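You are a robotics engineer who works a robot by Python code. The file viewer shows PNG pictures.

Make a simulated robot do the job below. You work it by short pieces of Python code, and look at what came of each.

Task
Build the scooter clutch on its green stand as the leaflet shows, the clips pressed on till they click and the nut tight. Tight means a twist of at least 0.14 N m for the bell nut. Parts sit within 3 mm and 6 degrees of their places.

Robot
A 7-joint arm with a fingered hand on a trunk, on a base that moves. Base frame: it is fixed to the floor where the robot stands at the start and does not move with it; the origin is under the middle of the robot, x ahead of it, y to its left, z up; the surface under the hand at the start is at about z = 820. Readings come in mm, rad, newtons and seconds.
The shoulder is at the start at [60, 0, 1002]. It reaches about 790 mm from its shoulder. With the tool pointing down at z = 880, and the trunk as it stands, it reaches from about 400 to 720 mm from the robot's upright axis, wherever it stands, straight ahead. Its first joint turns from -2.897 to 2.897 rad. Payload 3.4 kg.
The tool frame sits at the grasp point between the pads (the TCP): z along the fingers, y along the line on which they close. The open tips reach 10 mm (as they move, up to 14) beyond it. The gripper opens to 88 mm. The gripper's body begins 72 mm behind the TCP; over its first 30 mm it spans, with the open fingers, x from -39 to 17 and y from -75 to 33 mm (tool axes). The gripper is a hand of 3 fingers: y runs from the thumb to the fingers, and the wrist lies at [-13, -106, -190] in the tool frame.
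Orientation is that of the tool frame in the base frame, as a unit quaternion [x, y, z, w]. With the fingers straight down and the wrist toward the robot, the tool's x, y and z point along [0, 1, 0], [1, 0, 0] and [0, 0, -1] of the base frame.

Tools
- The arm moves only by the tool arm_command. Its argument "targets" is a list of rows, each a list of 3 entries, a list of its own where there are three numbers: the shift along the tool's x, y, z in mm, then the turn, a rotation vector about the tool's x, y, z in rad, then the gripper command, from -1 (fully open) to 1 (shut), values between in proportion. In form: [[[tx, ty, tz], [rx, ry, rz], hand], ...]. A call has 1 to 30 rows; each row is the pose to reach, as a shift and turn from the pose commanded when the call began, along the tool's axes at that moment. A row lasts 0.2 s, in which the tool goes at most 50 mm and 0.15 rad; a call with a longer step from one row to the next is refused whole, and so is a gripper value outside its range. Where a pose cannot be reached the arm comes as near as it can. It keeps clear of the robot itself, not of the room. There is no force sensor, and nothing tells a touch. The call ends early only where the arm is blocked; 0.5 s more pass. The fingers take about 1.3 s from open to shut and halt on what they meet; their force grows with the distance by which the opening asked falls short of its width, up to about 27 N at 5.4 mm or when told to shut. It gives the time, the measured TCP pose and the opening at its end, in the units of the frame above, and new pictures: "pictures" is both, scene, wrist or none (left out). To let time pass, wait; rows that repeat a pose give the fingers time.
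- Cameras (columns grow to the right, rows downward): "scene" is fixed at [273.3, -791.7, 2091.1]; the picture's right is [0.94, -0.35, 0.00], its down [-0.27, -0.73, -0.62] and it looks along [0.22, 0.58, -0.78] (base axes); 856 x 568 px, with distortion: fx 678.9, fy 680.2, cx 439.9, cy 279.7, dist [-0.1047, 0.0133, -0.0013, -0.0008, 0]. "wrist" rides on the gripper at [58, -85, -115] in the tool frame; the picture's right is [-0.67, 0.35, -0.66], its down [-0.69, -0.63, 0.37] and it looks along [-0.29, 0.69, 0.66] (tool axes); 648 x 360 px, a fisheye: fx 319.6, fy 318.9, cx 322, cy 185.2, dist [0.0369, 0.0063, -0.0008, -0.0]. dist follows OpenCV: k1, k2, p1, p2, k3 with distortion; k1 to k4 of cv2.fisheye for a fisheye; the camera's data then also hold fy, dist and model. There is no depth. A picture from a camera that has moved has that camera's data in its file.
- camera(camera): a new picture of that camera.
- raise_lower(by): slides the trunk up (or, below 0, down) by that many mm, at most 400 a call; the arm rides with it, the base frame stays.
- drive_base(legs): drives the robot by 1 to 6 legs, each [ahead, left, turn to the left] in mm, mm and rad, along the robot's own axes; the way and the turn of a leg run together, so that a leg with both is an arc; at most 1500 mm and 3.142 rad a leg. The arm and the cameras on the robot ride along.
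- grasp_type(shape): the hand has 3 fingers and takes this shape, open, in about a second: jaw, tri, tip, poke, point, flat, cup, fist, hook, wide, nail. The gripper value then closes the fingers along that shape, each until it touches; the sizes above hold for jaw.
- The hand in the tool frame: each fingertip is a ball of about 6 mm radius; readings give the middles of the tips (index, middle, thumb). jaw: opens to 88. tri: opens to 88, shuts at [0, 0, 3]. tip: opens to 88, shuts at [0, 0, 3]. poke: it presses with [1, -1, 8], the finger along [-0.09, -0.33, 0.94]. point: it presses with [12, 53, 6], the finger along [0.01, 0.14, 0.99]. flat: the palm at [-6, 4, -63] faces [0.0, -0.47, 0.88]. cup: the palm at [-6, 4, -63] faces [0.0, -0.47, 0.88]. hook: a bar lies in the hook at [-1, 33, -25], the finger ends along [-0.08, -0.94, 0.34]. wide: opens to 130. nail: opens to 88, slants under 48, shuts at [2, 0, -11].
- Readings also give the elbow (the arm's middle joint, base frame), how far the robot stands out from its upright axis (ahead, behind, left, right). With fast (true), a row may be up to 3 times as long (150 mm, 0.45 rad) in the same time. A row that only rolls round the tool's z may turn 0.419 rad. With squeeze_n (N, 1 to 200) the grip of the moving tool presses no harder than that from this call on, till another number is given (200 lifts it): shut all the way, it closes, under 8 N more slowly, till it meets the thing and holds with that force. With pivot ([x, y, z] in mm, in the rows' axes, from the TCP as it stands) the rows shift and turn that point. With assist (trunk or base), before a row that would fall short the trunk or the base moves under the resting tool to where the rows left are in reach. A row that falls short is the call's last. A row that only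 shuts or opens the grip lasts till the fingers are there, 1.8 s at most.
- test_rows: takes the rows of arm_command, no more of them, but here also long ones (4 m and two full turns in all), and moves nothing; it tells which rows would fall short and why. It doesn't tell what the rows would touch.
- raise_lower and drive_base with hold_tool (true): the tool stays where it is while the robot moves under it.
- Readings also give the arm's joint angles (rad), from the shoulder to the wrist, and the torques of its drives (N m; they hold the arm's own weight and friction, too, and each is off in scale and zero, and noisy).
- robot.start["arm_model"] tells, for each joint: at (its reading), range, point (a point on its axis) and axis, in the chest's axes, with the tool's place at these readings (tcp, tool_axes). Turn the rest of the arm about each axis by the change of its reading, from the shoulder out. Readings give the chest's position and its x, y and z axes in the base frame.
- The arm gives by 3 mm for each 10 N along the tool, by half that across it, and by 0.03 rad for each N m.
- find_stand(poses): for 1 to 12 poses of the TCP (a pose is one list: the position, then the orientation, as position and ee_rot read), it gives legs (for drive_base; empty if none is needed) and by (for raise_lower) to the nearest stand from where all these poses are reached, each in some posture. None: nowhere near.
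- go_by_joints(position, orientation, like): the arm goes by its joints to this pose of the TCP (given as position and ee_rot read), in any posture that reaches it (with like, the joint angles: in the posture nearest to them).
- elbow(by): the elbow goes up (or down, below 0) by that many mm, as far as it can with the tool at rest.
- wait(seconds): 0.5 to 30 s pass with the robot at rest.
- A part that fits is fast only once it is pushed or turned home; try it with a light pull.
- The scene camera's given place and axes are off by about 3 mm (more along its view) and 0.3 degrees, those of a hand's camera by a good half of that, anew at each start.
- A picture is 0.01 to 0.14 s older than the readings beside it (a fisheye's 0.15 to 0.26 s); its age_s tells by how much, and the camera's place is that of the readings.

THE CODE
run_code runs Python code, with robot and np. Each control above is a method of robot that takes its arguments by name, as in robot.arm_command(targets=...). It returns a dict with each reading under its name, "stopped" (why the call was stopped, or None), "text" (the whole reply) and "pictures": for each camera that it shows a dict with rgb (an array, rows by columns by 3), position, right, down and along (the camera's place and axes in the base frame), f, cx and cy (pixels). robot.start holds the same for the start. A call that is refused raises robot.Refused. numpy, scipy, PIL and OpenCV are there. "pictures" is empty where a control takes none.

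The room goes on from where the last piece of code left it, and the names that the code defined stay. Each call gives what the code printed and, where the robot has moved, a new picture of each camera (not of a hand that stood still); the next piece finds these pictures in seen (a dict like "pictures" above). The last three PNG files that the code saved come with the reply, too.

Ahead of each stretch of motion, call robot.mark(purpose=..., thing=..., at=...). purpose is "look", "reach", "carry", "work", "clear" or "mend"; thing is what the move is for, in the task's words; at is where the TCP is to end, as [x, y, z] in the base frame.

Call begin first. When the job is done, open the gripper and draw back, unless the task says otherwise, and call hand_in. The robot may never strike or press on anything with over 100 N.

Request:
begin()

```text
The code runs in /workdir/runs/start0.
clock: 0.0
position: [456.8, -79.2, 1200.9]
ee_rot: [0.708, 0.707, 0.0, 0.0]
finger_gap: 87.6
shape: jaw
fingertips: [[4.4, 48.6, 2.0], [-8.3, 50.1, 3.2], [-0.4, -49.5, 1.1]]
joint angles: [0.246, -0.049, -0.056, 1.309, 0.187, 1.262, -0.304]
joint torques: [-0.37, -6.47, -0.27, -4.77, 0.17, -0.34, 0.01]
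elbow: [80.2, -7.8, 1262.9]
trunk travel left (down, up): [-475.0, 115.0]
robot x, y, heading: [3.1, 1.5, -0.001]
stands out: [522.0, 245.0, 239.0, 237.0]
chest position: [-0.6, 1.2, 1001.3]
chest axes: [[1.0, 0.0, 0.0005], [0.0, 1.0, -0.0004], [-0.0005, 0.0004, 1.0]]
at 0 s; pictures: scene, wrist
```

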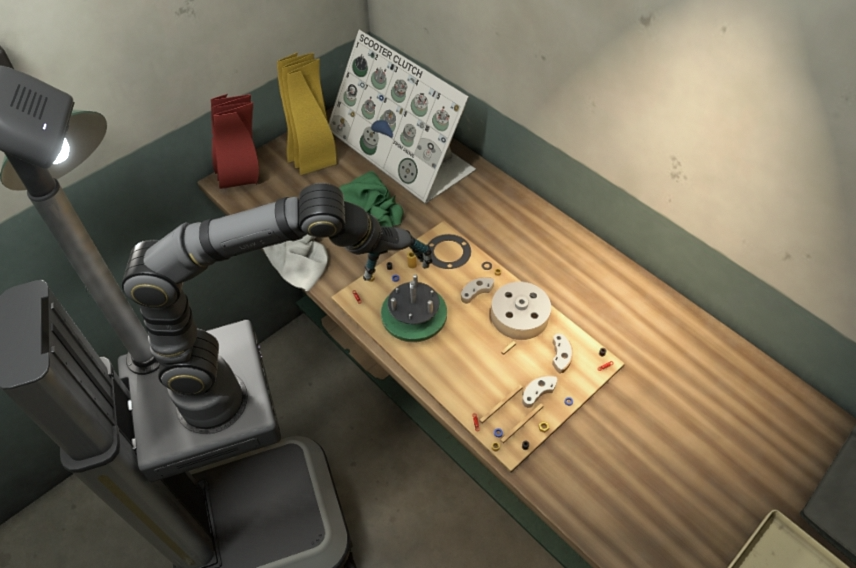

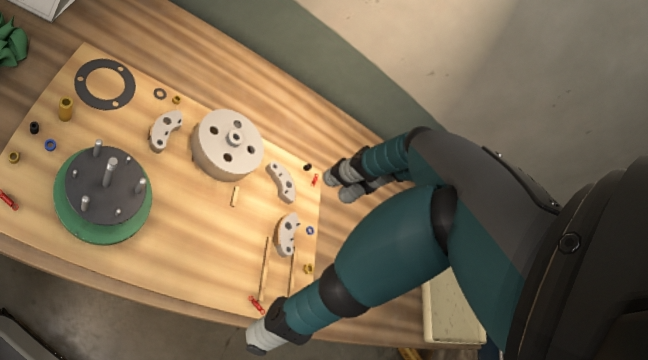

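```python
import numpy as np, cv2, json
from PIL import Image
s=robot.start
print({k:v for k,v in s.items() if k not in('pictures','text')})
for k,p in s['pictures'].items():
    print(k,{a:b for a,b in p.items() if a!='rgb'})
sc=s['pictures']['scene']['rgb']
def crop(rgb,box,sc_,name):
    x0,y0,x1,y1=box
    im=cv2.resize(np.ascontiguousarray(rgb[y0:y1,x0:x1]),None,fx=sc_,fy=sc_,interpolation=cv2.INTER_CUBIC)
    Image.fromarray(im).save(name)
crop(sc,(320,20,480,210),6,'a.png')
crop(sc,(325,210,635,480),4,'b.png')
crop(s['pictures']['wrist']['rgb'],(0,30,340,330),4,'c.png')
```

```text
{'stopped': None, 'clock': 0.0, 'position': [456.8, -79.2, 1200.9], 'ee_rot': [0.708, 0.707, 0.0, 0.0], 'finger_gap': 87.6, 'shape': 'jaw', 'fingertips': [[4.4, 48.6, 2.0], [-8.3, 50.1, 3.2], [-0.4, -49.5, 1.1]], 'joint angles': [0.246, -0.049, -0.056, 1.309, 0.187, 1.262, -0.304], 'joint torques': [-0.37, -6.47, -0.27, -4.77, 0.17, -0.34, 0.01], 'elbow': [80.2, -7.8, 1262.9], 'trunk travel left (down, up)': [-475.0, 115.0], 'robot x, y, heading': [3.1, 1.5, -0.001], 'stands out': [522.0, 245.0, 239.0, 237.0], 'chest position': [-0.6, 1.2, 1001.3], 'chest axes': [[1.0, 0.0, 0.0005], [0.0, 1.0, -0.0004], [-0.0005, 0.0004, 1.0]], 'arm_model': {'at': [0.24679, -0.04817, -0.0562, 1.309, 0.18727, 1.26257, -0.30369], 'range': [[-2.86234, 2.86234], [-1.46608, 2.05949], [-2.56563, 2.56563], [0.03491, 2.56563], [-2.86234, 2.86234], [-2.00713, 2.00713], [-3.00197, 3.00197]], 'point': [[60.4, -0.4, -153.2], [60.5, -0.4, 0.3], [56.9, 0.5, 78.4], [81.1, -7.7, 262.0], [161.5, -33.0, 324.9], [353.4, -93.2, 389.2], [395.5, -93.2, 333.3]], 'axis': [[-0.0005, 0.0004, -1.0], [0.2444, 0.9697, 0.0003], [-0.0462, 0.0114, 0.9989], [0.2984, 0.9544, 0.003], [0.9089, -0.2851, 0.3044], [0.239, 0.9542, 0.1802], [0.6014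, 0.0003, -0.7989]], 'slides': [False, False, False, False, False, False, False], 'tcp': [459.2, -80.5, 199.4], 'tool_axes': [[0.0001, 1.0, 0.0004], [1.0, -0.0001, -0.0005], [-0.0005, 0.0004, -1.0]]}}
scene {'position': array([ 273.3, -791.7, 2091.1]), 'right': array([ 0.9377, -0.3475,  0.    ]), 'down': array([-0.2723, -0.7348, -0.6213]), 'along': array([ 0.2159,  0.5826, -0.7836]), 'f': 678.9, 'cx': 439.9, 'cy': 279.7, 'fy': 680.2, 'dist': array([-0.1047,  0.0133, -0.0013, -0.0008,  0.    ]), 'model': 'radial', 'age_s': 0.039}
wrist {'position': array([ 373.4,  -21.3, 1315. ]), 'right': array([ 0.3481, -0.6699,  0.6558]), 'down': array([-0.6292, -0.6856, -0.3663]), 'along': array([ 0.695 , -0.2851, -0.6601]), 'f': 319.6, 'cx': 322.0, 'cy': 185.2, 'fy': 318.9, 'dist': array([ 0.0369,  0.0063, -0.0008, -0.    ]), 'model': 'fisheye', 'age_s': 0.211}
at 0 s; pictures: a.png, b.png, c.png
```

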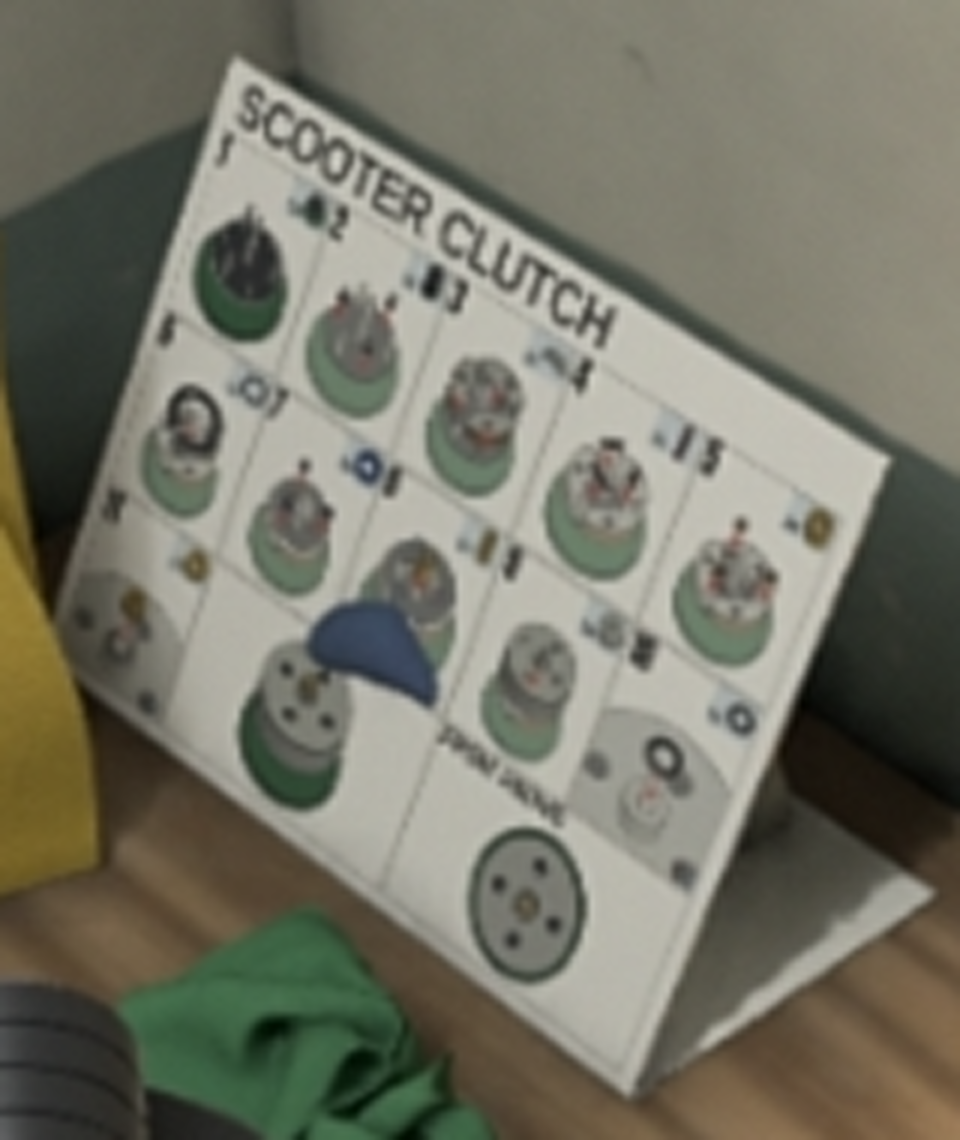

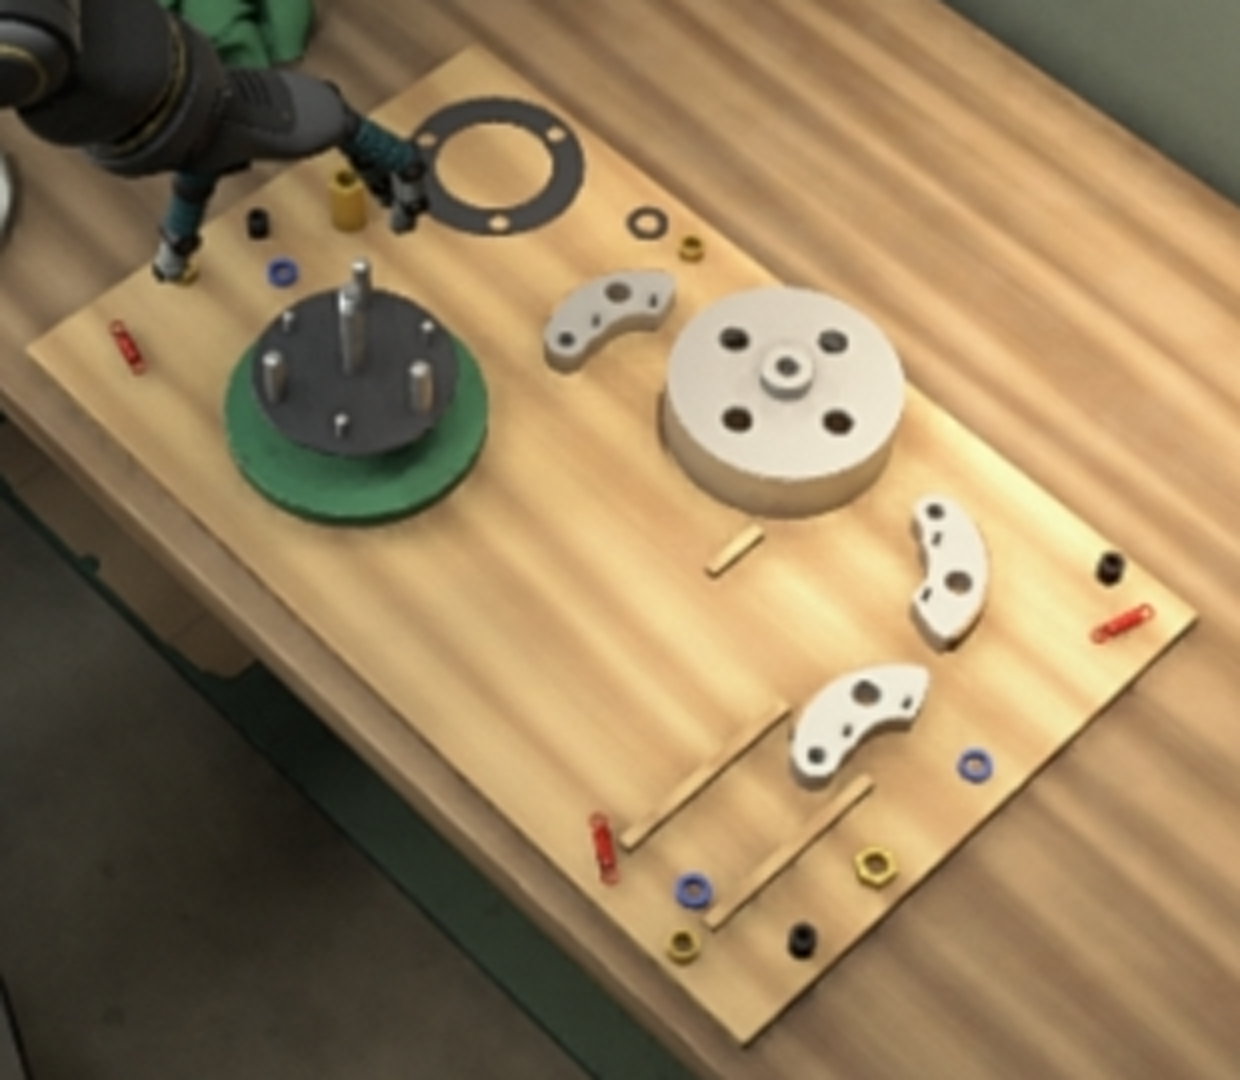

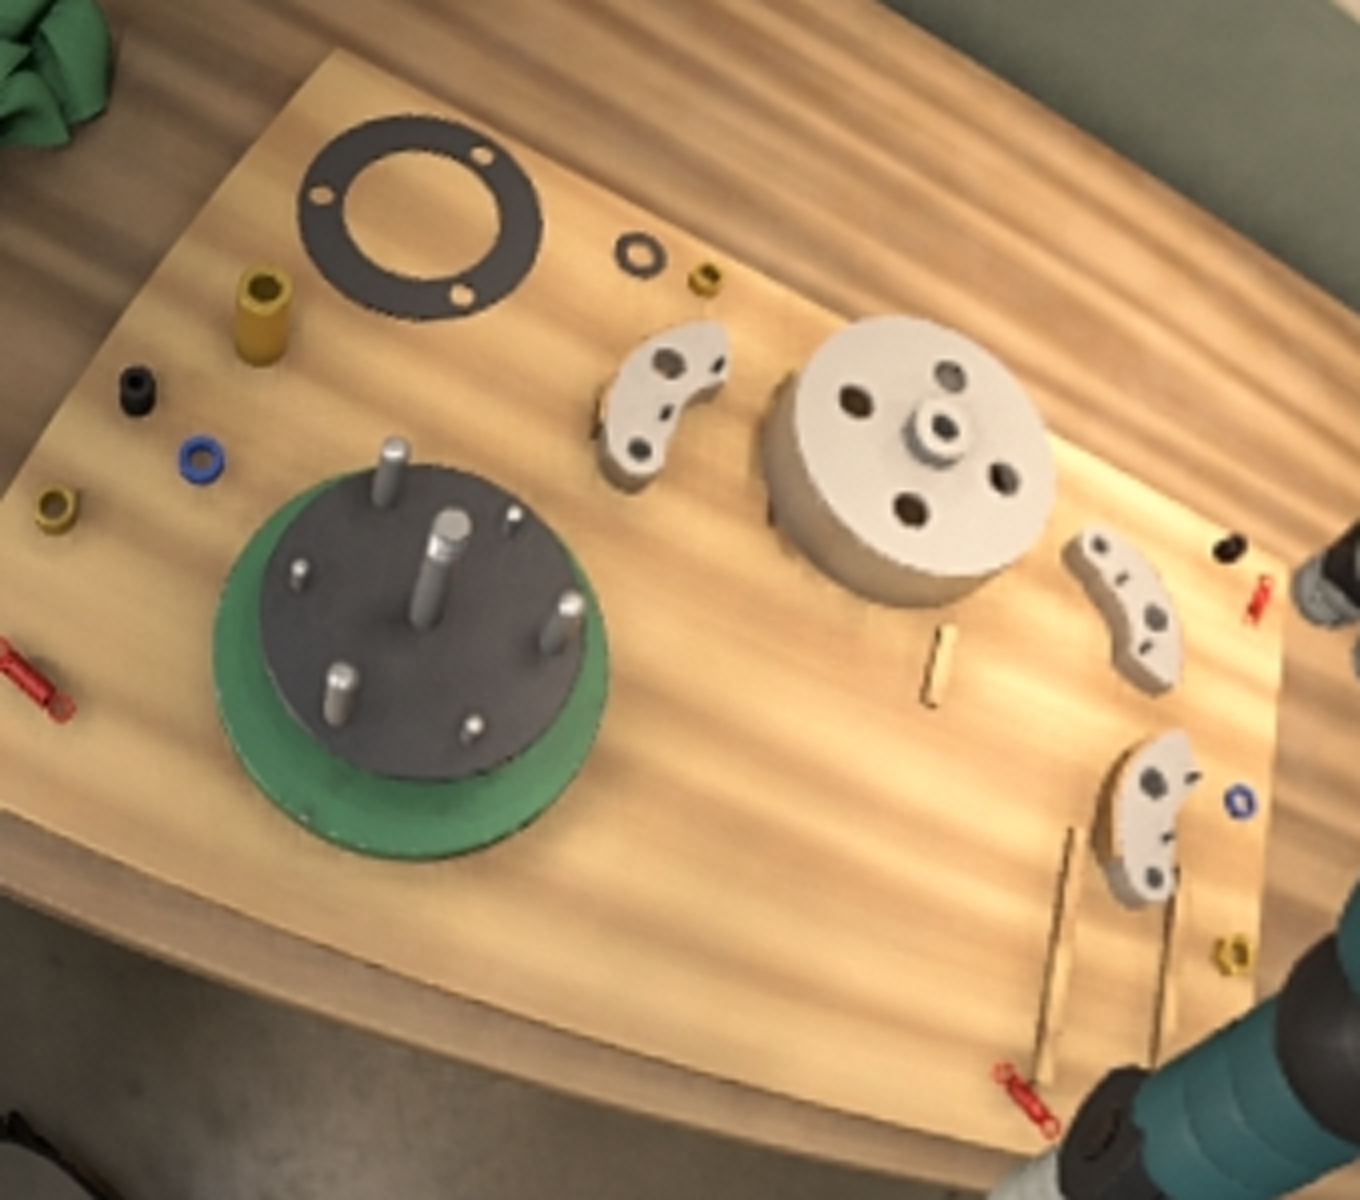

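```python
from scipy.spatial.transform import Rotation as Rot
np.set_printoptions(precision=2,suppress=True,linewidth=160)
def Kmat(p): return np.array([[p['f'],0,p['cx']],[0,p.get('fy',p['f']),p['cy']],[0,0,1.]])
def Rcam(p):
    R=np.array([p['right'],p['down'],p['along']]).T
    u,_,vt=np.linalg.svd(R); return u@vt
def rays(p,uv):
    uv=np.array(uv,float).reshape(-1,1,2)
    if p['model']=='fisheye':
        xd=(uv[:,0,0]-p['cx'])/p['f']; yd=(uv[:,0,1]-p['cy'])/p['fy']
        td=np.hypot(xd,yd); th=td.copy(); k=p['dist']
        for _ in range(20):
            th=td/(1+k[0]*th**2+k[1]*th**4+k[2]*th**6+k[3]*th**8)
        sc=np.sin(th)/np.maximum(td,1e-12)
        d=np.c_[xd*sc,yd*sc,np.cos(th)]
    else:
        n=cv2.undistortPointsIter(uv,Kmat(p),np.array(p['dist']),None,None,(3,50,1e-9))[:,0]
        d=np.c_[n,np.ones(len(n))]; d/=np.linalg.norm(d,axis=1)[:,None]
    return d@Rcam(p).T
def proj(p,X):
    X=np.array(X,float).reshape(-1,3)
    c=(X-p['position'])@Rcam(p)
    if p['model']=='fisheye':
        r=np.hypot(c[:,0],c[:,1]); th=np.arctan2(r,c[:,2]); k=p['dist']
        td=th*(1+k[0]*th**2+k[1]*th**4+k[2]*th**6+k[3]*th**8)
        sc=td/np.maximum(r,1e-12)
        return np.c_[p['cx']+p['f']*c[:,0]*sc,p['cy']+p['fy']*c[:,1]*sc]
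    return cv2.projectPoints(c,np.zeros(3),np.zeros(3),Kmat(p),np.array(p['dist']))[0][:,0]
def onz(p,uv,z):
    d=rays(p,uv); t=(z-p['position'][2])/d[:,2]
    return p['position']+d*t[:,None]
def tri(obs):
    A=np.zeros((3,3));b=np.zeros(3)
    for p,uv in obs:
        d=rays(p,uv)[0]; M=np.eye(3)-np.outer(d,d); A+=M; b+=M@p['position']
    X=np.linalg.solve(A,b)
    return X,[np.round(proj(p,X)[0]-uv,1) for p,uv in obs]
S0=s['pictures']['scene']; W0=s['pictures']['wrist']
sb=lambda x,y:(325+(x+.5)/4-.5,210+(y+.5)/4-.5)
wb=lambda x,y:((x+.5)/4-.5,30+(y+.5)/4-.5)
pairs={'cornerFL':((472,45),(337,47)),'ringh1':((555,134),(482,155)),'ringh2':((499,222),(461,295)),'ringh3':((427,140),(321,194)),
'washer':((647,222),(640,255)),'sleevetop':((346,178),(265,287)),'shaft':((349,297),(452,524)),'pinA':((361,268),(395,450)),'pinB':((421,371),(571,604)),'pinC':((272,360),(341,677)),
'spin1':((288,318),(299,570)),'spin2':((428,327),(514,514)),'spin3':((341,422),(473,725)),'bellhub':((787,366),(944,427)),'blue1':((283,271),(201,459)),
'shoe1piv':((566,340),(639,450)),'shoe1big':((618,292),(668,363)),'shoe2piv':((934,511),(1100,544)),'shoe2big':((958,581),(1156,618)),'shoe3piv':((816,755),(1154,877)),'shoe3big':((866,692),(1152,782)),
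'blue2':((975,765),(1239,801)),'nut':((875,865),(1234,953)),'spring2':((603,848),(1026,1100)),'spring3':((1122,623),(1260,599))}
for k,(a,b) in pairs.items():
    print(k,*tri([(S0,sb(*a)),(W0,wb(*b))]))
sa=lambda x,y:(320+(x+.5)/6-.5,20+(y+.5)/6-.5)
print(onz(S0,[sa(632,1097),sa(50,640),sa(935,890)],818))
print(onz(S0,[sb(472,45),sb(27,350),sb(745,1043),sb(1197,619)],820))
```

```text
cornerFL [688.91 309.82 845.32] [array([ 0. , -0.3]), array([-0. ,  0.4])]
ringh1 [712.23 226.52 839.16] [array([ 0., -0.]), array([-0.,  0.])]
ringh2 [655.39 173.8  838.16] [array([ 0. , -0.1]), array([-0. ,  0.1])]
ringh3 [636.8  248.84 840.21] [array([ 0.1, -0.2]), array([-0.1,  0.3])]
washer [738.11 142.18 838.92] [array([-0.,  0.]), array([ 0., -0.])]
sleevetop [570.67 203.88 880.9 ] [array([ 0.2, -0.3]), array([-0.2,  0.5])]
shaft [530.04  68.86 949.54] [array([ 0.8, -0.9]), array([-0.8,  1.9])]
pinA [548.83 109.18 917.43] [array([ 0.3, -0.4]), array([-0.4,  0.9])]
pinB [556.03  31.47 916.4 ] [array([ 0.3, -0.3]), array([-0.3,  0.7])]
pinC [483.13  65.   918.08] [array([ 0.5, -0.3]), array([-0.6,  0.9])]
spin1 [503.98 105.23 896.69] [array([ 0.4, -0.3]), array([-0.4,  0.7])]
spin2 [573.77  70.95 898.31] [array([ 0.1, -0.2]), array([-0.1,  0.3])]
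spin3 [509.18  28.55 895.98] [array([ 0.5, -0.4]), array([-0.5,  0.8])]
bellhub [752.83 -16.25 887.83] [array([ 0., -0.]), array([-0.,  0.])]
blue1 [522.08 179.9  842.57] [array([ 0.2, -0.2]), array([-0.2,  0.4])]
shoe1piv [656.12  67.71 852.81] [array([ 0.1, -0.2]), array([-0.1,  0.3])]
shoe1big [696.91  89.08 853.33] [array([ 0.1, -0.1]), array([-0. ,  0.2])]
shoe2piv [ 802.11 -111.25  852.05] [array([ 0.1, -0.2]), array([-0.1,  0.2])]
shoe2big [ 793.88 -156.64  851.87] [array([ 0., -0.]), array([-0.,  0.])]
shoe3piv [ 678.74 -224.51  850.43] [array([ 0.2, -0.2]), array([-0.1,  0.2])]
shoe3big [ 718.63 -200.06  850.25] [array([ 0. , -0.1]), array([-0. ,  0.1])]
blue2 [ 758.79 -252.4   834.88] [array([ 0., -0.]), array([-0. ,  0.1])]
nut [ 684.55 -286.62  837.61] [array([ 0.1, -0.1]), array([-0.1,  0.2])]
spring2 [ 559.49 -228.56  836.45] [array([ 0.2, -0.2]), array([-0.2,  0.3])]
spring3 [ 871.43 -204.84  837.94] [array([ 0.1, -0.1]), array([-0. ,  0.1])]
[[677.14 411.52 818.  ]
 [515.04 807.86 818.  ]
 [852.58 489.18 818.  ]]
[[ 696.9   331.21  820.  ]
 [ 366.51  192.92  820.  ]
 [ 588.35 -344.51  820.  ]
 [ 919.91 -209.22  820.  ]]
at 0 s; pictures: none, as the robot has not moved
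```

```python
from scipy.optimize import least_squares
zt=825
def leaf(v):
    x,y,az,tilt,w,h=v
    u=np.array([np.cos(az),np.sin(az),0]); back=np.array([-np.sin(az),np.cos(az),0])
    up=back*np.sin(tilt)+np.array([0,0,np.cos(tilt)])
    BR=np.array([x,y,zt])
    return BR,u,up,w,h
def res(v):
    BR,u,up,w,h=leaf(v)
    P=[BR,BR+up*h,BR+up*h-u*w,BR-u*w]
    r=proj(S0,P)-np.array([sa(632,1097),sa(890,460),sa(235,58),sa(45,645)])
    r[3]*=.2
    return r.ravel()
r=least_squares(res,[677,411,-1.2,.3,420,300]);print(r.x,r.fun)
BR,u,up,w,h=leaf(r.x); LC=BR+up*h/2-u*w/2; Ln=np.cross(u,up); print(LC,Ln,BR+up*h,BR+up*h-u*w)
def rect(p,TL,u,dn,w,h,k):
    xs,ys=np.meshgrid(np.arange(int(w*k))/k,np.arange(int(h*k))/k)
    P=TL+xs[...,None]*u+ys[...,None]*dn
    uv=proj(p,P.reshape(-1,3)).reshape(*xs.shape,2).astype(np.float32)
    return cv2.remap(np.ascontiguousarray(p['rgb']),uv[...,0],uv[...,1],cv2.INTER_CUBIC)
Image.fromarray(rect(S0,BR+up*h-u*w,u,-up,w,h,2.6)).save('a.png')
print(onz(S0,[(312,172),(335,165),(290,165),(237,185),(258,182),(218,187),(370,200),(298,260)],825))
Image.fromarray(rect(S0,np.array([1000,450,837.]),np.array([0,-1.,0]),np.array([-1.,0,0]),850,680,1.5)).save('b.png')
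```

```text
[674.97 405.12  -1.16   0.52 418.76 299.52] [-0.01 -0.06  0.01  0.06 -0.01 -0.06  0.02  0.29]
[660.16 626.78 955.07] [-0.8  -0.34  0.5 ] [ 811.28  463.95 1085.14] [ 645.35  848.43 1085.14]
[[424.22 623.48 825.  ]
 [490.67 628.55 825.  ]
 [373.4  673.18 825.  ]
 [220.57 646.31 825.  ]
 [276.75 637.33 825.  ]
 [170.27 657.3  825.  ]
 [542.54 463.72 825.  ]
 [317.95 327.66 825.  ]]
at 0 s; pictures: a.png, b.png
```

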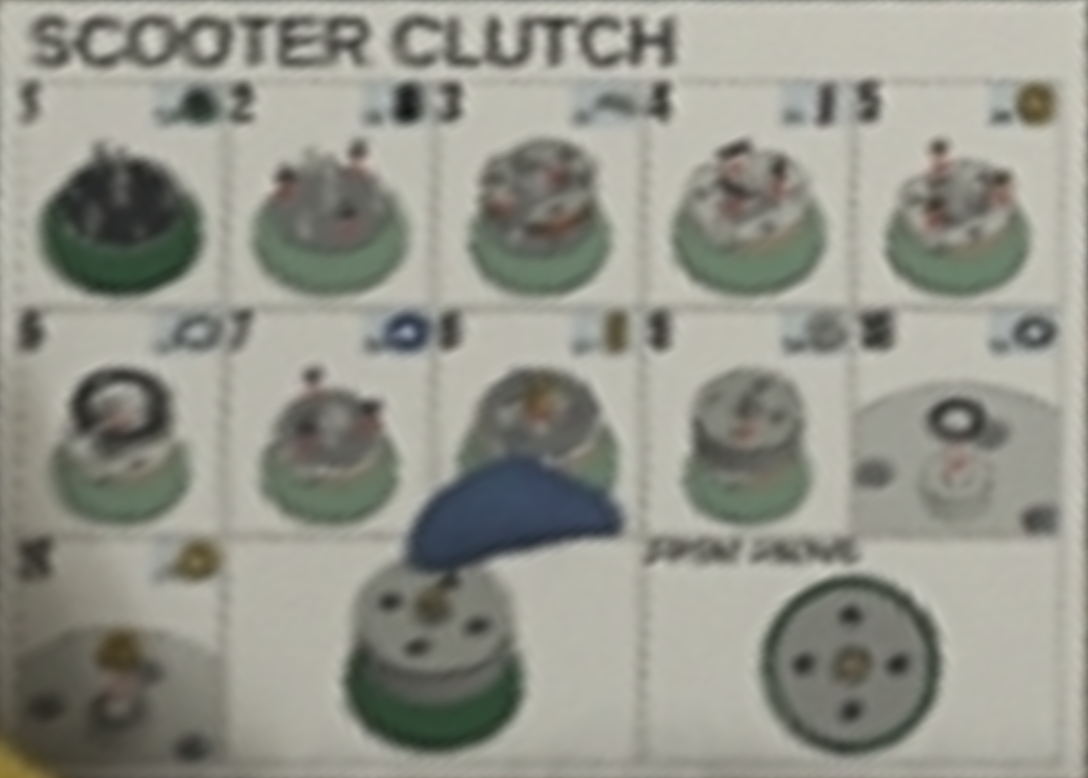

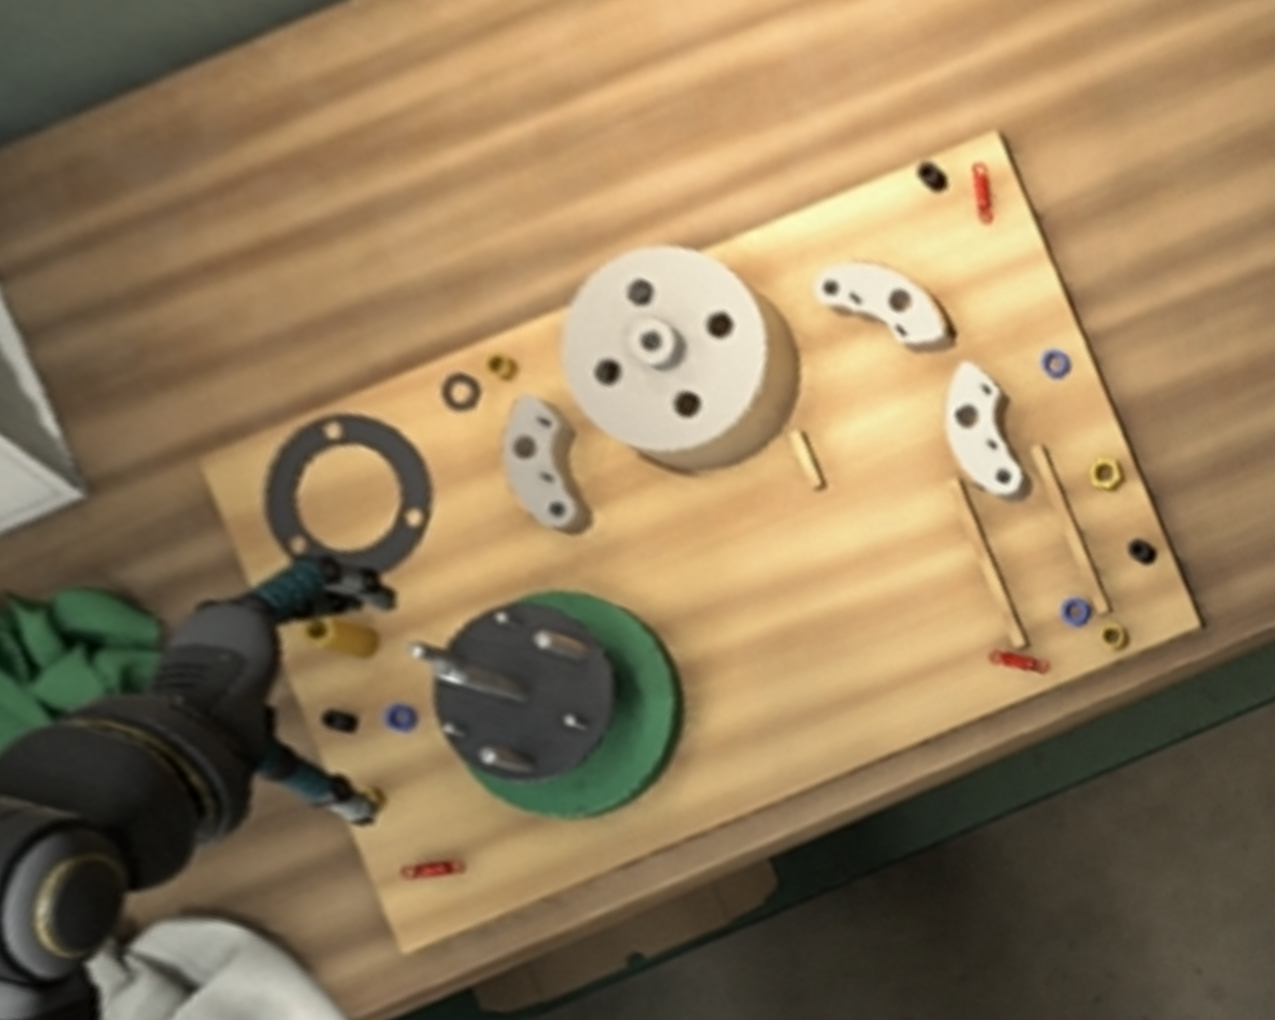

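```python
def Rq(q): return Rot.from_quat(q).as_matrix()
R0=Rq(s['ee_rot']); P0=np.array(s['position'])
CAMT=R0.T@(W0['position']-P0); CAMR=R0.T@Rcam(W0); print(CAMT,CAMR)
def wcam(P,R):
    p={k:v for k,v in W0.items() if k!='rgb'}
    Rc=R@CAMR; p.update(position=P+R@CAMT,right=Rc[:,0],down=Rc[:,1],along=Rc[:,2]); return p
def Rdown(yaw,tilt=0,roll=0):
    # yaw (deg): direction of tool y in base; tilt>0: fingers point forward(+y tool)
    B=np.array([[0,1,0],[1,0,0],[0,0,-1.]])
    return Rot.from_euler('z',yaw,degrees=True).as_matrix()@B@Rot.from_euler('xy',[-tilt,roll],degrees=True).as_matrix()
mask=np.ones((360,648),np.uint8)
cv2.fillPoly(mask,[np.array([(320,175),(410,125),(500,140),(570,180),(648,150),(648,360),(240,360),(245,320),(320,275),(355,215),(335,200)])],0)
G=np.array([BR+up*h*b-u*w*a for a in np.linspace(.03,.97,15) for b in np.linspace(.08,.88,9)])
best=[]
for dist in (240,280,320):
  for off in (0,60):
    C=LC+Ln*dist+u*off+up*20
    for yaw in range(-20,80,10):
      for tilt in range(0,60,10):
        for roll in range(-30,31,10):
            R=Rdown(yaw,tilt,roll); P=C-R@CAMT
            uv=proj(wcam(P,R),G); ok=(uv[:,0]>2)&(uv[:,0]<645)&(uv[:,1]>2)&(uv[:,1]<357)
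            ok[ok]=mask[uv[ok,1].astype(int),uv[ok,0].astype(int)]>0
            best.append((ok.mean(),dist,off,yaw,tilt,roll,P.round()))
for d in (240,280,320):
    for b in sorted([b for b in best if b[1]==d],key=lambda b:-b[0])[:5]: print(b)
print(onz(S0,[(247,321),(280,428),(143,470),(118,357)],790))
print(onz(S0,[(310,440),(350,540)],250))
# yellow thing's top
for z in (1000,1050,1100): print(onz(S0,[(280,62),(318,57)],z))
```

```text
[  57.78  -83.48 -114.1 ] [[-0.67 -0.69 -0.28]
 [ 0.35 -0.63  0.7 ]
 [-0.66  0.37  0.66]]
(np.float64(0.7407407407407407), 240, 60, 10, 10, 30, array([602., 510., 978.]))
(np.float64(0.7407407407407407), 240, 60, 20, 20, 30, array([616., 523., 994.]))
(np.float64(0.7111111111111111), 240, 0, 0, 10, 30, array([580., 547., 978.]))
(np.float64(0.7111111111111111), 240, 60, 20, 10, 30, array([598., 527., 978.]))
(np.float64(0.7037037037037037), 240, 60, 50, 30, -20, array([ 641.,  545., 1058.]))
(np.float64(0.8222222222222222), 280, 0, -10, 10, 30, array([546., 516., 998.]))
(np.float64(0.8148148148148148), 280, 0, 0, 10, 30, array([548., 533., 998.]))
(np.float64(0.8148148148148148), 280, 60, 60, 20, -30, array([ 606.,  536., 1072.]))
(np.float64(0.8074074074074075), 280, 60, 10, 10, 30, array([570., 496., 998.]))
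(np.float64(0.8), 280, 60, 0, 10, 30, array([572., 478., 998.]))
(np.float64(0.9407407407407408), 320, 60, 0, 10, 30, array([ 540.,  464., 1017.]))
(np.float64(0.9111111111111111), 320, 0, -10, 10, 30, array([ 514.,  502., 1017.]))
(np.float64(0.8888888888888888), 320, 60, 10, 20, 30, array([ 555.,  475., 1034.]))
(np.float64(0.8888888888888888), 320, 60, 40, 30, -20, array([ 584.,  492., 1097.]))
(np.float64(0.8814814814814815), 320, 60, 10, 10, 30, array([ 539.,  482., 1017.]))
[[ 163.27  217.02  790.  ]
 [ 178.02  -80.54  790.  ]
 [-111.43  -79.51  790.  ]
 [-139.55  219.74  790.  ]]
[[ 213.76  146.48  250.  ]
 [ 243.42 -176.46  250.  ]]
[[ 423.63  904.43 1000.  ]
 [ 529.58  888.91 1000.  ]]
[[ 416.74  826.71 1050.  ]
 [ 517.83  811.89 1050.  ]]
[[ 409.85  748.98 1100.  ]
 [ 506.09  734.88 1100.  ]]
at 0 s; pictures: none, as the robot has not moved
```

```python
from scipy.spatial.transform import Slerp
class St: pass
G_=St(); G_.P=P0.copy(); G_.R=R0.copy(); G_.g=-1.; G_.last=s; LOG=[]
def mkrows(wps,v=40,w=0.12,ease=True,P=None,R=None,g=None):
    """wps: list of (P,R,g) (None keeps). Rows along the polyline, corners rounded by sampling."""
    P=G_.P if P is None else P; R=G_.R if R is None else R; g=G_.g if g is None else g
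    Ps=[P];Rs=[R];gs=[g];T=[0]
    for wp in wps:
        p,r_,gg=(list(wp)+[None]*3)[:3]
        vv=wp[3] if len(wp)>3 else v
        p=Ps[-1] if p is None else np.array(p,float); r_=Rs[-1] if r_ is None else r_; gg=gs[-1] if gg is None else gg
        n=max(np.linalg.norm(p-Ps[-1])/vv,Rot.from_matrix(Rs[-1].T@r_).magnitude()/w,1e-3)
        Ps.append(p);Rs.append(r_);gs.append(gg);T.append(T[-1]+n)
    T=np.array(T); tot=T[-1]
    if ease and tot>2.5:
        n=int(np.ceil(tot+1)); st=np.ones(n); st[0]=st[-1]=.5
    else:
        n=max(1,int(np.ceil(tot-1e-6))); st=np.ones(n)
    ts=np.minimum(np.cumsum(st)/st.sum()*tot,tot)
    sl=Slerp(T,Rot.from_matrix(Rs)); Ps=np.array(Ps); rows=[]
    for t in ts:
        p=np.array([np.interp(t,T,Ps[:,i]) for i in range(3)]); r_=sl(t).as_matrix()
        rows.append([(R.T@(p-P)).round(3).tolist(),Rot.from_matrix(R.T@r_).as_rotvec().round(5).tolist(),float(np.clip(np.interp(t,T,gs),-1,1))])
    return rows,Ps[-1],Rs[-1],gs[-1]
def show(r):
    P=np.array(r['position']);R=Rq(r['ee_rot'])
    print('t',r['clock'],'pos',P,'err',P-G_.P,'rerr',Rot.from_matrix(R@G_.R.T).as_rotvec(degrees=True),'gap',r['finger_gap'],'stopped',r['stopped'])
    print('   tips',r['fingertips'],'q',r['joint angles'],'tau',r['joint torques'])
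def move(wps,v=40,w=0.12,pics='both',ease=True,quiet=False,**kw):
    rows,P,R,g=mkrows(wps,v,w,ease)
    assert len(rows)<=30,len(rows)
    if pics: kw['pictures']=pics
    r=robot.arm_command(targets=rows,**kw)
    G_.P,G_.R,G_.g,G_.last=P,R,g,r; LOG.append(r)
    if not quiet: show(r)
    if r['stopped']:
        print('STOPPED',r['text']); G_.P=np.array(r['position']);G_.R=Rq(r['ee_rot'])
    return r
def test(wps,v=200,w=.6,**kw):
    rows,*_=mkrows(wps,v,w,False,**kw); return robot.test_rows(targets=rows)['text']
RL=Rdown(55,22,-27); PL=LC+Ln*280+u*55+up*20-RL@CAMT; print(PL)
print(test([(PL,RL)]))
```

```text
[ 606.57  533.33 1071.06]
would fall short: row 4 (row 4: the arm is stretched; short by 73.0 mm and 0.122 rad; no clear posture reaches the last pose from here; it does with the base 71.0 mm ahead and 71.0 to the left; with assist the robot looks for a place from which the rows are in reach)
fingertips at the last pose, as now bent (base frame): [[624.0, 577.0, 1084.0], [635.0, 571.0, 1090.0], [589.0, 490.0, 1054.0]]
at 0 s; pictures: scene, wrist
```

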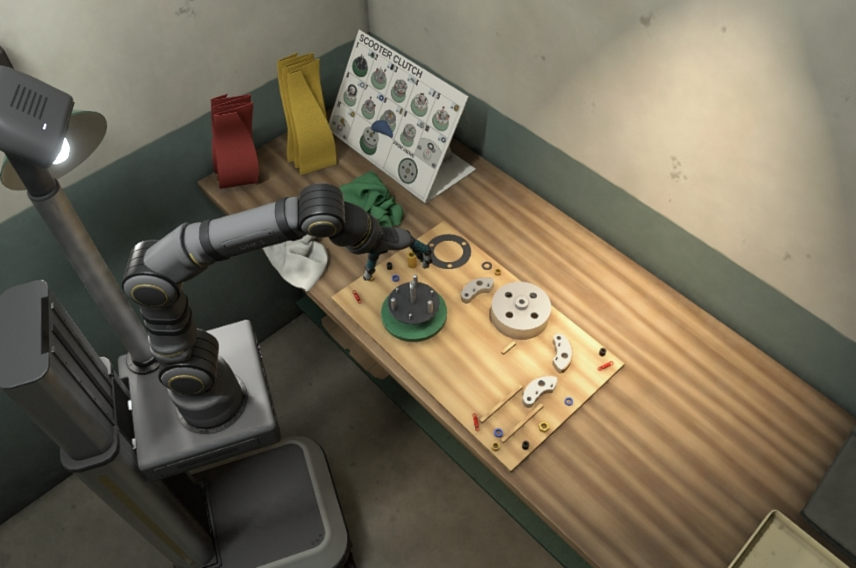

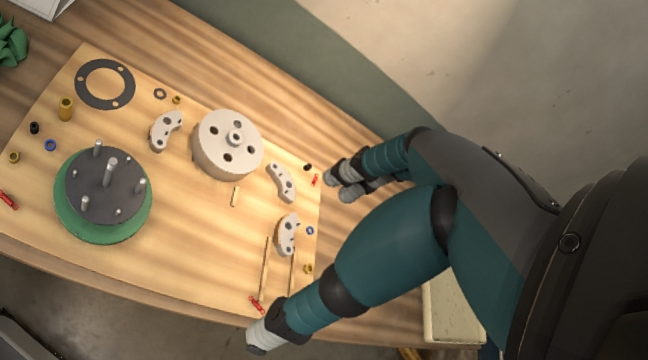

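```python
AM=s['arm_model']; Q0=np.array(AM['at']); QR=np.array(AM['range']); AP=np.array(AM['point']); AA=np.array(AM['axis']); AA/=np.linalg.norm(AA,axis=1)[:,None]
TR=np.array(AM['tool_axes']).T; TP=np.array(AM['tcp'])
def fk(q):
    R=np.eye(3);t=np.zeros(3);ps=[];ax=[]
    for i in range(7):
        ps.append(R@AP[i]+t); ax.append(R@AA[i])
        Ri=cv2.Rodrigues(AA[i]*(q[i]-Q0[i]))[0]
        t=t+R@(AP[i]-Ri@AP[i]); R=R@Ri
    return R@TP+t,R@TR,np.array(ps),np.array(ax)
def ik(P,R,base=(0,0,0,1001.3),q0=None,it=80):
    Rb=Rot.from_euler('z',base[2]).as_matrix(); p=Rb.T@(np.array(P)-[base[0],base[1],base[3]]); r_=Rb.T@R
    q=(Q0 if q0 is None else np.array(q0)).copy(); lo=QR[:,0]+.05; hi=QR[:,1]-.05; lo[3]=.25
    for k in range(it):
        x,Rx,ps,ax=fk(q)
        e=np.r_[(p-x)/300,cv2.Rodrigues(r_@Rx.T)[0].ravel()]
        if np.linalg.norm(e)<2e-4: break
        J=np.vstack([np.cross(ax,x-ps).T/300,ax.T]); en=e*min(1,.3/np.linalg.norm(e))
        Wt=np.ones(7)
        for _ in range(2):
            Jw=J*Wt; dq=Wt*(Jw.T@np.linalg.solve(Jw@Jw.T+1e-3*np.eye(6),en))
            Wt[((q<=lo+1e-6)&(dq<0))|((q>=hi-1e-6)&(dq>0))]=0
        q=np.clip(q+dq,lo,hi)
    return q,np.linalg.norm(e[:3])*300+np.linalg.norm(e[3:])*300
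print(ik(PL,RL))
for d in (280,320,350):
    n=0
    for b in sorted([b for b in best if b[1]==min(d,320)],key=lambda b:-b[0])[:150]:
        q,e=ik(b[6],Rdown(*b[3:6]))
        if e<1:
            print(b,q); n+=1
            if n>3: break
# yaw range at the stand for candidate stands
nn=np.array([.924,.383]);tt=np.array([-.383,.924])
def yawrange(P,base):
    out=[]
    az=np.degrees(np.arctan2(P[1]-base[1],P[0]-base[0]))
    q00,e=ik(P,Rdown(az),base)
    for sg in(-1,1):
        q=q00;last=None
        for a in range(0,181,10):
            q,e=ik(P,Rdown(az+sg*a),base,q)
            if e>1:break
            last=round(az+sg*a)
        out.append(last)
    return out
pts={'stand':(530,69,900),'spring3':(871,-205,840),'damp3':(877,-172,845),'spring2':(559,-228,840),'brass2':(578,-290,840),'spring1':(420,161,840),'ring':(668,216,840),'shoe2':(798,-140,845)}
for n_,t_,hz in((0,0,1001),(70,-260,1001),(70,-260,940),(50,-300,940),(50,-300,880)):
    b=n_*nn+t_*tt; base=(b[0],b[1],.39 if n_ else 0,hz)
    print(base,{k:yawrange(np.array(P),base) for k,P in pts.items()})
```

```text
(array([-0.71,  1.16,  0.7 ,  0.25, -0.91,  0.65, -0.25]), np.float64(53.22409038368823))
(np.float64(0.8222222222222222), 280, 0, -10, 10, 30, array([546., 516., 998.])) [-0.8   1.17  0.64  0.38 -1.3   1.02  1.61]
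(np.float64(0.8074074074074075), 280, 60, 10, 10, 30, array([570., 496., 998.])) [-0.63  0.98  0.39  0.68 -0.68  0.63  1.12]
(np.float64(0.8), 280, 60, 0, 10, 30, array([572., 478., 998.])) [-0.62  0.91  0.42  0.8  -0.95  0.69  1.47]
(np.float64(0.8), 280, 60, 10, 20, 30, array([ 587.,  489., 1014.])) [-0.64  0.91  0.33  0.81 -1.    0.53  1.47]
(np.float64(0.9407407407407408), 320, 60, 0, 10, 30, array([ 540.,  464., 1017.])) [-0.55  0.74  0.5   1.07 -1.06  0.68  1.62]
(np.float64(0.9111111111111111), 320, 0, -10, 10, 30, array([ 514.,  502., 1017.])) [-0.65  0.92  0.73  0.84 -1.4   1.03  1.84]
(np.float64(0.8888888888888888), 320, 60, 10, 20, 30, array([ 555.,  475., 1034.])) [-0.58  0.73  0.4   1.08 -1.15  0.52  1.64]
(np.float64(0.8888888888888888), 320, 60, 40, 30, -20, array([ 584.,  492., 1097.])) [-0.68  1.02  0.66  0.42 -1.13  0.69  0.23]
(np.float64(0.9407407407407408), 320, 60, 0, 10, 30, array([ 540.,  464., 1017.])) [-0.55  0.74  0.5   1.07 -1.06  0.68  1.62]
(np.float64(0.9111111111111111), 320, 0, -10, 10, 30, array([ 514.,  502., 1017.])) [-0.65  0.92  0.73  0.84 -1.4   1.03  1.84]
(np.float64(0.8888888888888888), 320, 60, 10, 20, 30, array([ 555.,  475., 1034.])) [-0.58  0.73  0.4   1.08 -1.15  0.52  1.64]
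(np.float64(0.8888888888888888), 320, 60, 40, 30, -20, array([ 584.,  492., 1097.])) [-0.68  1.02  0.66  0.42 -1.13  0.69  0.23]
(np.float64(0.0), np.float64(0.0), 0, 1001) {'stand': [-133, 137], 'spring3': [None, None], 'damp3': [None, None], 'spring2': [-122, 68], 'brass2': [-107, 33], 'spring1': [-159, 201], 'ring': [-32, 58], 'shoe2': [None, None]}
(np.float64(164.26), np.float64(-213.43), 0.39, 1001) {'stand': [-142, 218], 'spring3': [-49, 31], 'damp3': [-37, 23], 'spring2': [None, None], 'brass2': [-190, 170], 'spring1': [-124, 236], 'ring': [-30, 100], 'shoe2': [-83, 77]}
(np.float64(164.26), np.float64(-213.43), 0.39, 940) {'stand': [-112, 188], 'spring3': [-39, 21], 'damp3': [-27, 23], 'spring2': [-182, 178], 'brass2': [-190, 170], 'spring1': [-124, 236], 'ring': [-30, 100], 'shoe2': [-73, 77]}
(np.float64(161.10000000000002), np.float64(-258.05), 0.39, 940) {'stand': [-98, 182], 'spring3': [-36, 24], 'damp3': [-23, 17], 'spring2': [-176, 184], 'brass2': [-184, 176], 'spring1': [-92, 208], 'ring': [-7, 83], 'shoe2': [-69, 71]}
(np.float64(161.10000000000002), np.float64(-258.05), 0.39, 880) {'stand': [-78, 162], 'spring3': [-16, 14], 'damp3': [None, None], 'spring2': [-176, 184], 'brass2': [-184, 176], 'spring1': [-72, 198], 'ring': [3, 73], 'shoe2': [-59, 61]}
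at 0 s; pictures: none, as the robot has not moved
```

```python
RL=Rdown(36,28,-12); PL=LC+Ln*310+u*55+up*10-RL@CAMT; print(PL,ik(PL,RL))
uv=proj(wcam(PL,RL),G); ok=(uv[:,0]>2)&(uv[:,0]<645)&(uv[:,1]>2)&(uv[:,1]<357); ok[ok]=mask[uv[ok,1].astype(int),uv[ok,0].astype(int)]>0
print(ok.reshape(15,9).T[::-1].astype(int))
mid=([520,200,1150],Rdown(18,12,-5))
t=test([mid,(PL,RL)]); print(t)
```

```text
[ 583.01  490.29 1069.22] (array([-0.65,  1.  ,  0.6 ,  0.52, -1.11,  0.68,  0.45]), np.float64(0.010958887923720902))
[[0 0 1 1 1 1 1 1 1 1 1 1 0 0 0]
 [0 0 1 1 1 1 1 1 1 1 1 1 1 0 0]
 [0 1 1 1 1 1 1 1 1 1 1 1 1 0 0]
 [0 1 1 1 1 1 1 1 1 1 1 1 1 1 0]
 [0 1 1 1 1 1 1 1 1 1 1 1 1 1 1]
 [0 1 1 1 1 1 1 1 1 1 1 1 1 1 1]
 [0 1 1 1 1 1 1 1 1 1 1 1 1 1 1]
 [0 1 1 1 1 1 1 1 1 1 1 1 1 1 1]
 [0 0 1 1 1 1 1 1 1 1 1 1 1 1 1]]
every row is in reach
fingertips at the last pose, as now bent (base frame): [[614.0, 523.0, 1089.0], [624.0, 513.0, 1092.0], [552.0, 460.0, 1046.0]]
at 0 s; pictures: scene, wrist
```

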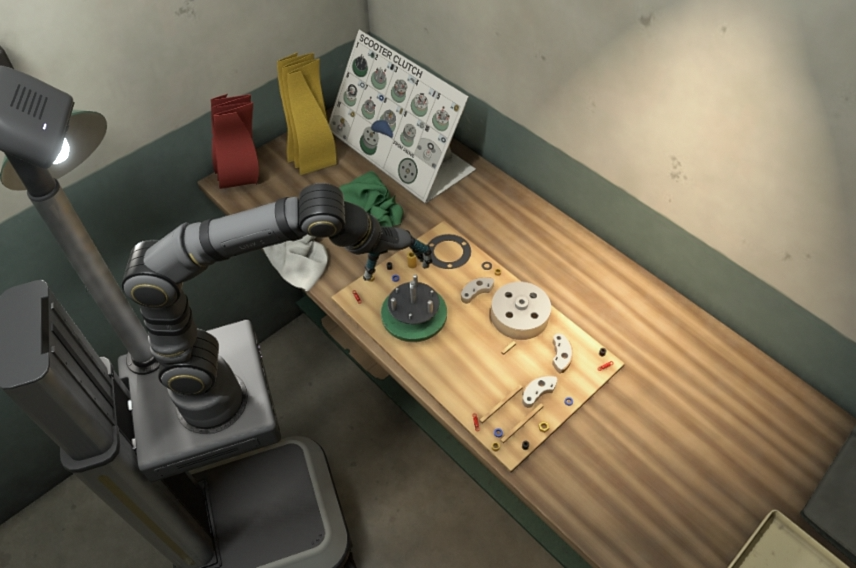

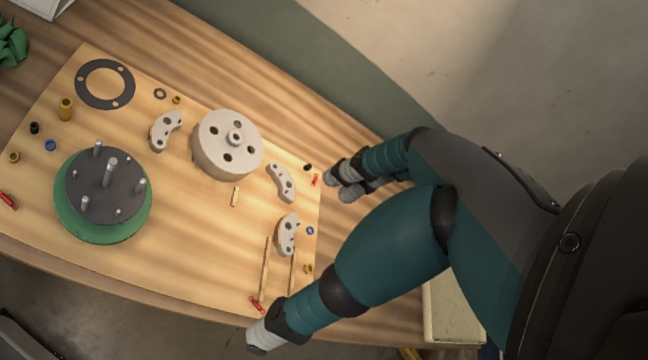

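```python
G2=np.array([BR+up*h*b-u*w*a for a in np.linspace(.03,.80,12) for b in np.linspace(.62,.88,4)]+[BR+up*h*b-u*w*a for a in np.linspace(.2,.97,12) for b in np.linspace(.34,.6,4)])
bb=[]
for dist in (270,300):
 for off in (30,70):
  for o2 in (20,60):
    C=LC+Ln*dist+u*off+up*o2
    for yaw in range(10,70,6):
      for tilt in range(10,50,6):
        for roll in range(-36,13,6):
            R=Rdown(yaw,tilt,roll); P=C-R@CAMT
            uv=proj(wcam(P,R),G2); ok=(uv[:,0]>2)&(uv[:,0]<645)&(uv[:,1]>2)&(uv[:,1]<357)
            ok[ok]=mask[uv[ok,1].astype(int),uv[ok,0].astype(int)]>0
            if ok.mean()>.93: bb.append((ok.mean(),dist,off,o2,yaw,tilt,roll,P.round()))
n=0
for b in sorted(bb,key=lambda b:-b[0]+b[1]/1500):
    q,e=ik(b[7],Rdown(*b[4:7]))
    if e<1 and q[3]>.35:
        print(b,q); n+=1
        if n==1: ch=b
        if n>8:break
```

```text
(np.float64(0.9583333333333334), 300, 70, 20, 28, 34, -6, array([ 605.,  470., 1080.])) [-0.6   0.91  0.51  0.7  -1.28  0.58  0.84]
(np.float64(0.9583333333333334), 300, 70, 20, 34, 34, -6, array([ 603.,  486., 1080.])) [-0.61  0.95  0.5   0.61 -1.09  0.51  0.62]
(np.float64(0.9479166666666666), 300, 70, 20, 34, 34, -12, array([ 605.,  482., 1086.])) [-0.62  0.97  0.55  0.56 -1.17  0.57  0.54]
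(np.float64(0.9479166666666666), 300, 70, 20, 40, 46, -30, array([ 603.,  508., 1133.])) [-0.61  0.97  0.64  0.58 -1.49  0.37  0.45]
(np.float64(0.9375), 300, 30, 20, 22, 34, -6, array([ 589.,  492., 1080.])) [-0.72  1.07  0.68  0.42 -1.51  0.8   0.86]
(np.float64(0.9375), 300, 70, 20, 28, 34, 0, array([ 602.,  475., 1073.])) [-0.6   0.88  0.45  0.75 -1.22  0.51  0.95]
(np.float64(0.9375), 300, 70, 20, 34, 40, -24, array([ 609.,  485., 1114.])) [-0.63  0.98  0.62  0.56 -1.45  0.55  0.53]
(np.float64(0.9375), 300, 70, 20, 34, 40, -18, array([ 608.,  486., 1107.])) [-0.61  0.94  0.56  0.63 -1.39  0.5   0.65]
(np.float64(0.9375), 300, 70, 20, 34, 40, -12, array([ 607.,  487., 1100.])) [-0.6   0.91  0.49  0.69 -1.33  0.44  0.77]
at 0 s; pictures: none, as the robot has not moved
```

```python
RL=Rdown(31,34,-6); PL=np.array([604,478,1080.])
robot.mark(purpose='look',thing='leaflet',at=PL.tolist())
r=move([([535,200,1150],Rdown(15,15,-3)),(PL,RL)],v=45)
W1=r['pictures']['wrist']; S1=r['pictures']['scene']
Image.fromarray(rect(W1,BR+up*(h+10)-u*(w+10),u,-up,w+20,h+20,3.6)).save('a.png')
crop(S1['rgb'],(325,210,635,480),4,'b.png')
```

```text
t 4.5 pos [ 604.5  477.  1077.7] err [ 0.5 -1.  -2.3] rerr [-0.01 -0.11  0.1 ] gap 87.9 stopped None
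   tips [[4.4, 48.6, 2.0], [-8.3, 50.1, 3.2], [-0.4, -49.5, 1.1]] q [-0.681, 0.885, 0.25, 0.693, -0.946, 0.469, 0.698] tau [-0.01, -16.58, 0.25, -5.3, -0.18, -0.43, 0.07]
at 4 s; pictures: scene, wrist, a.png, b.png
```

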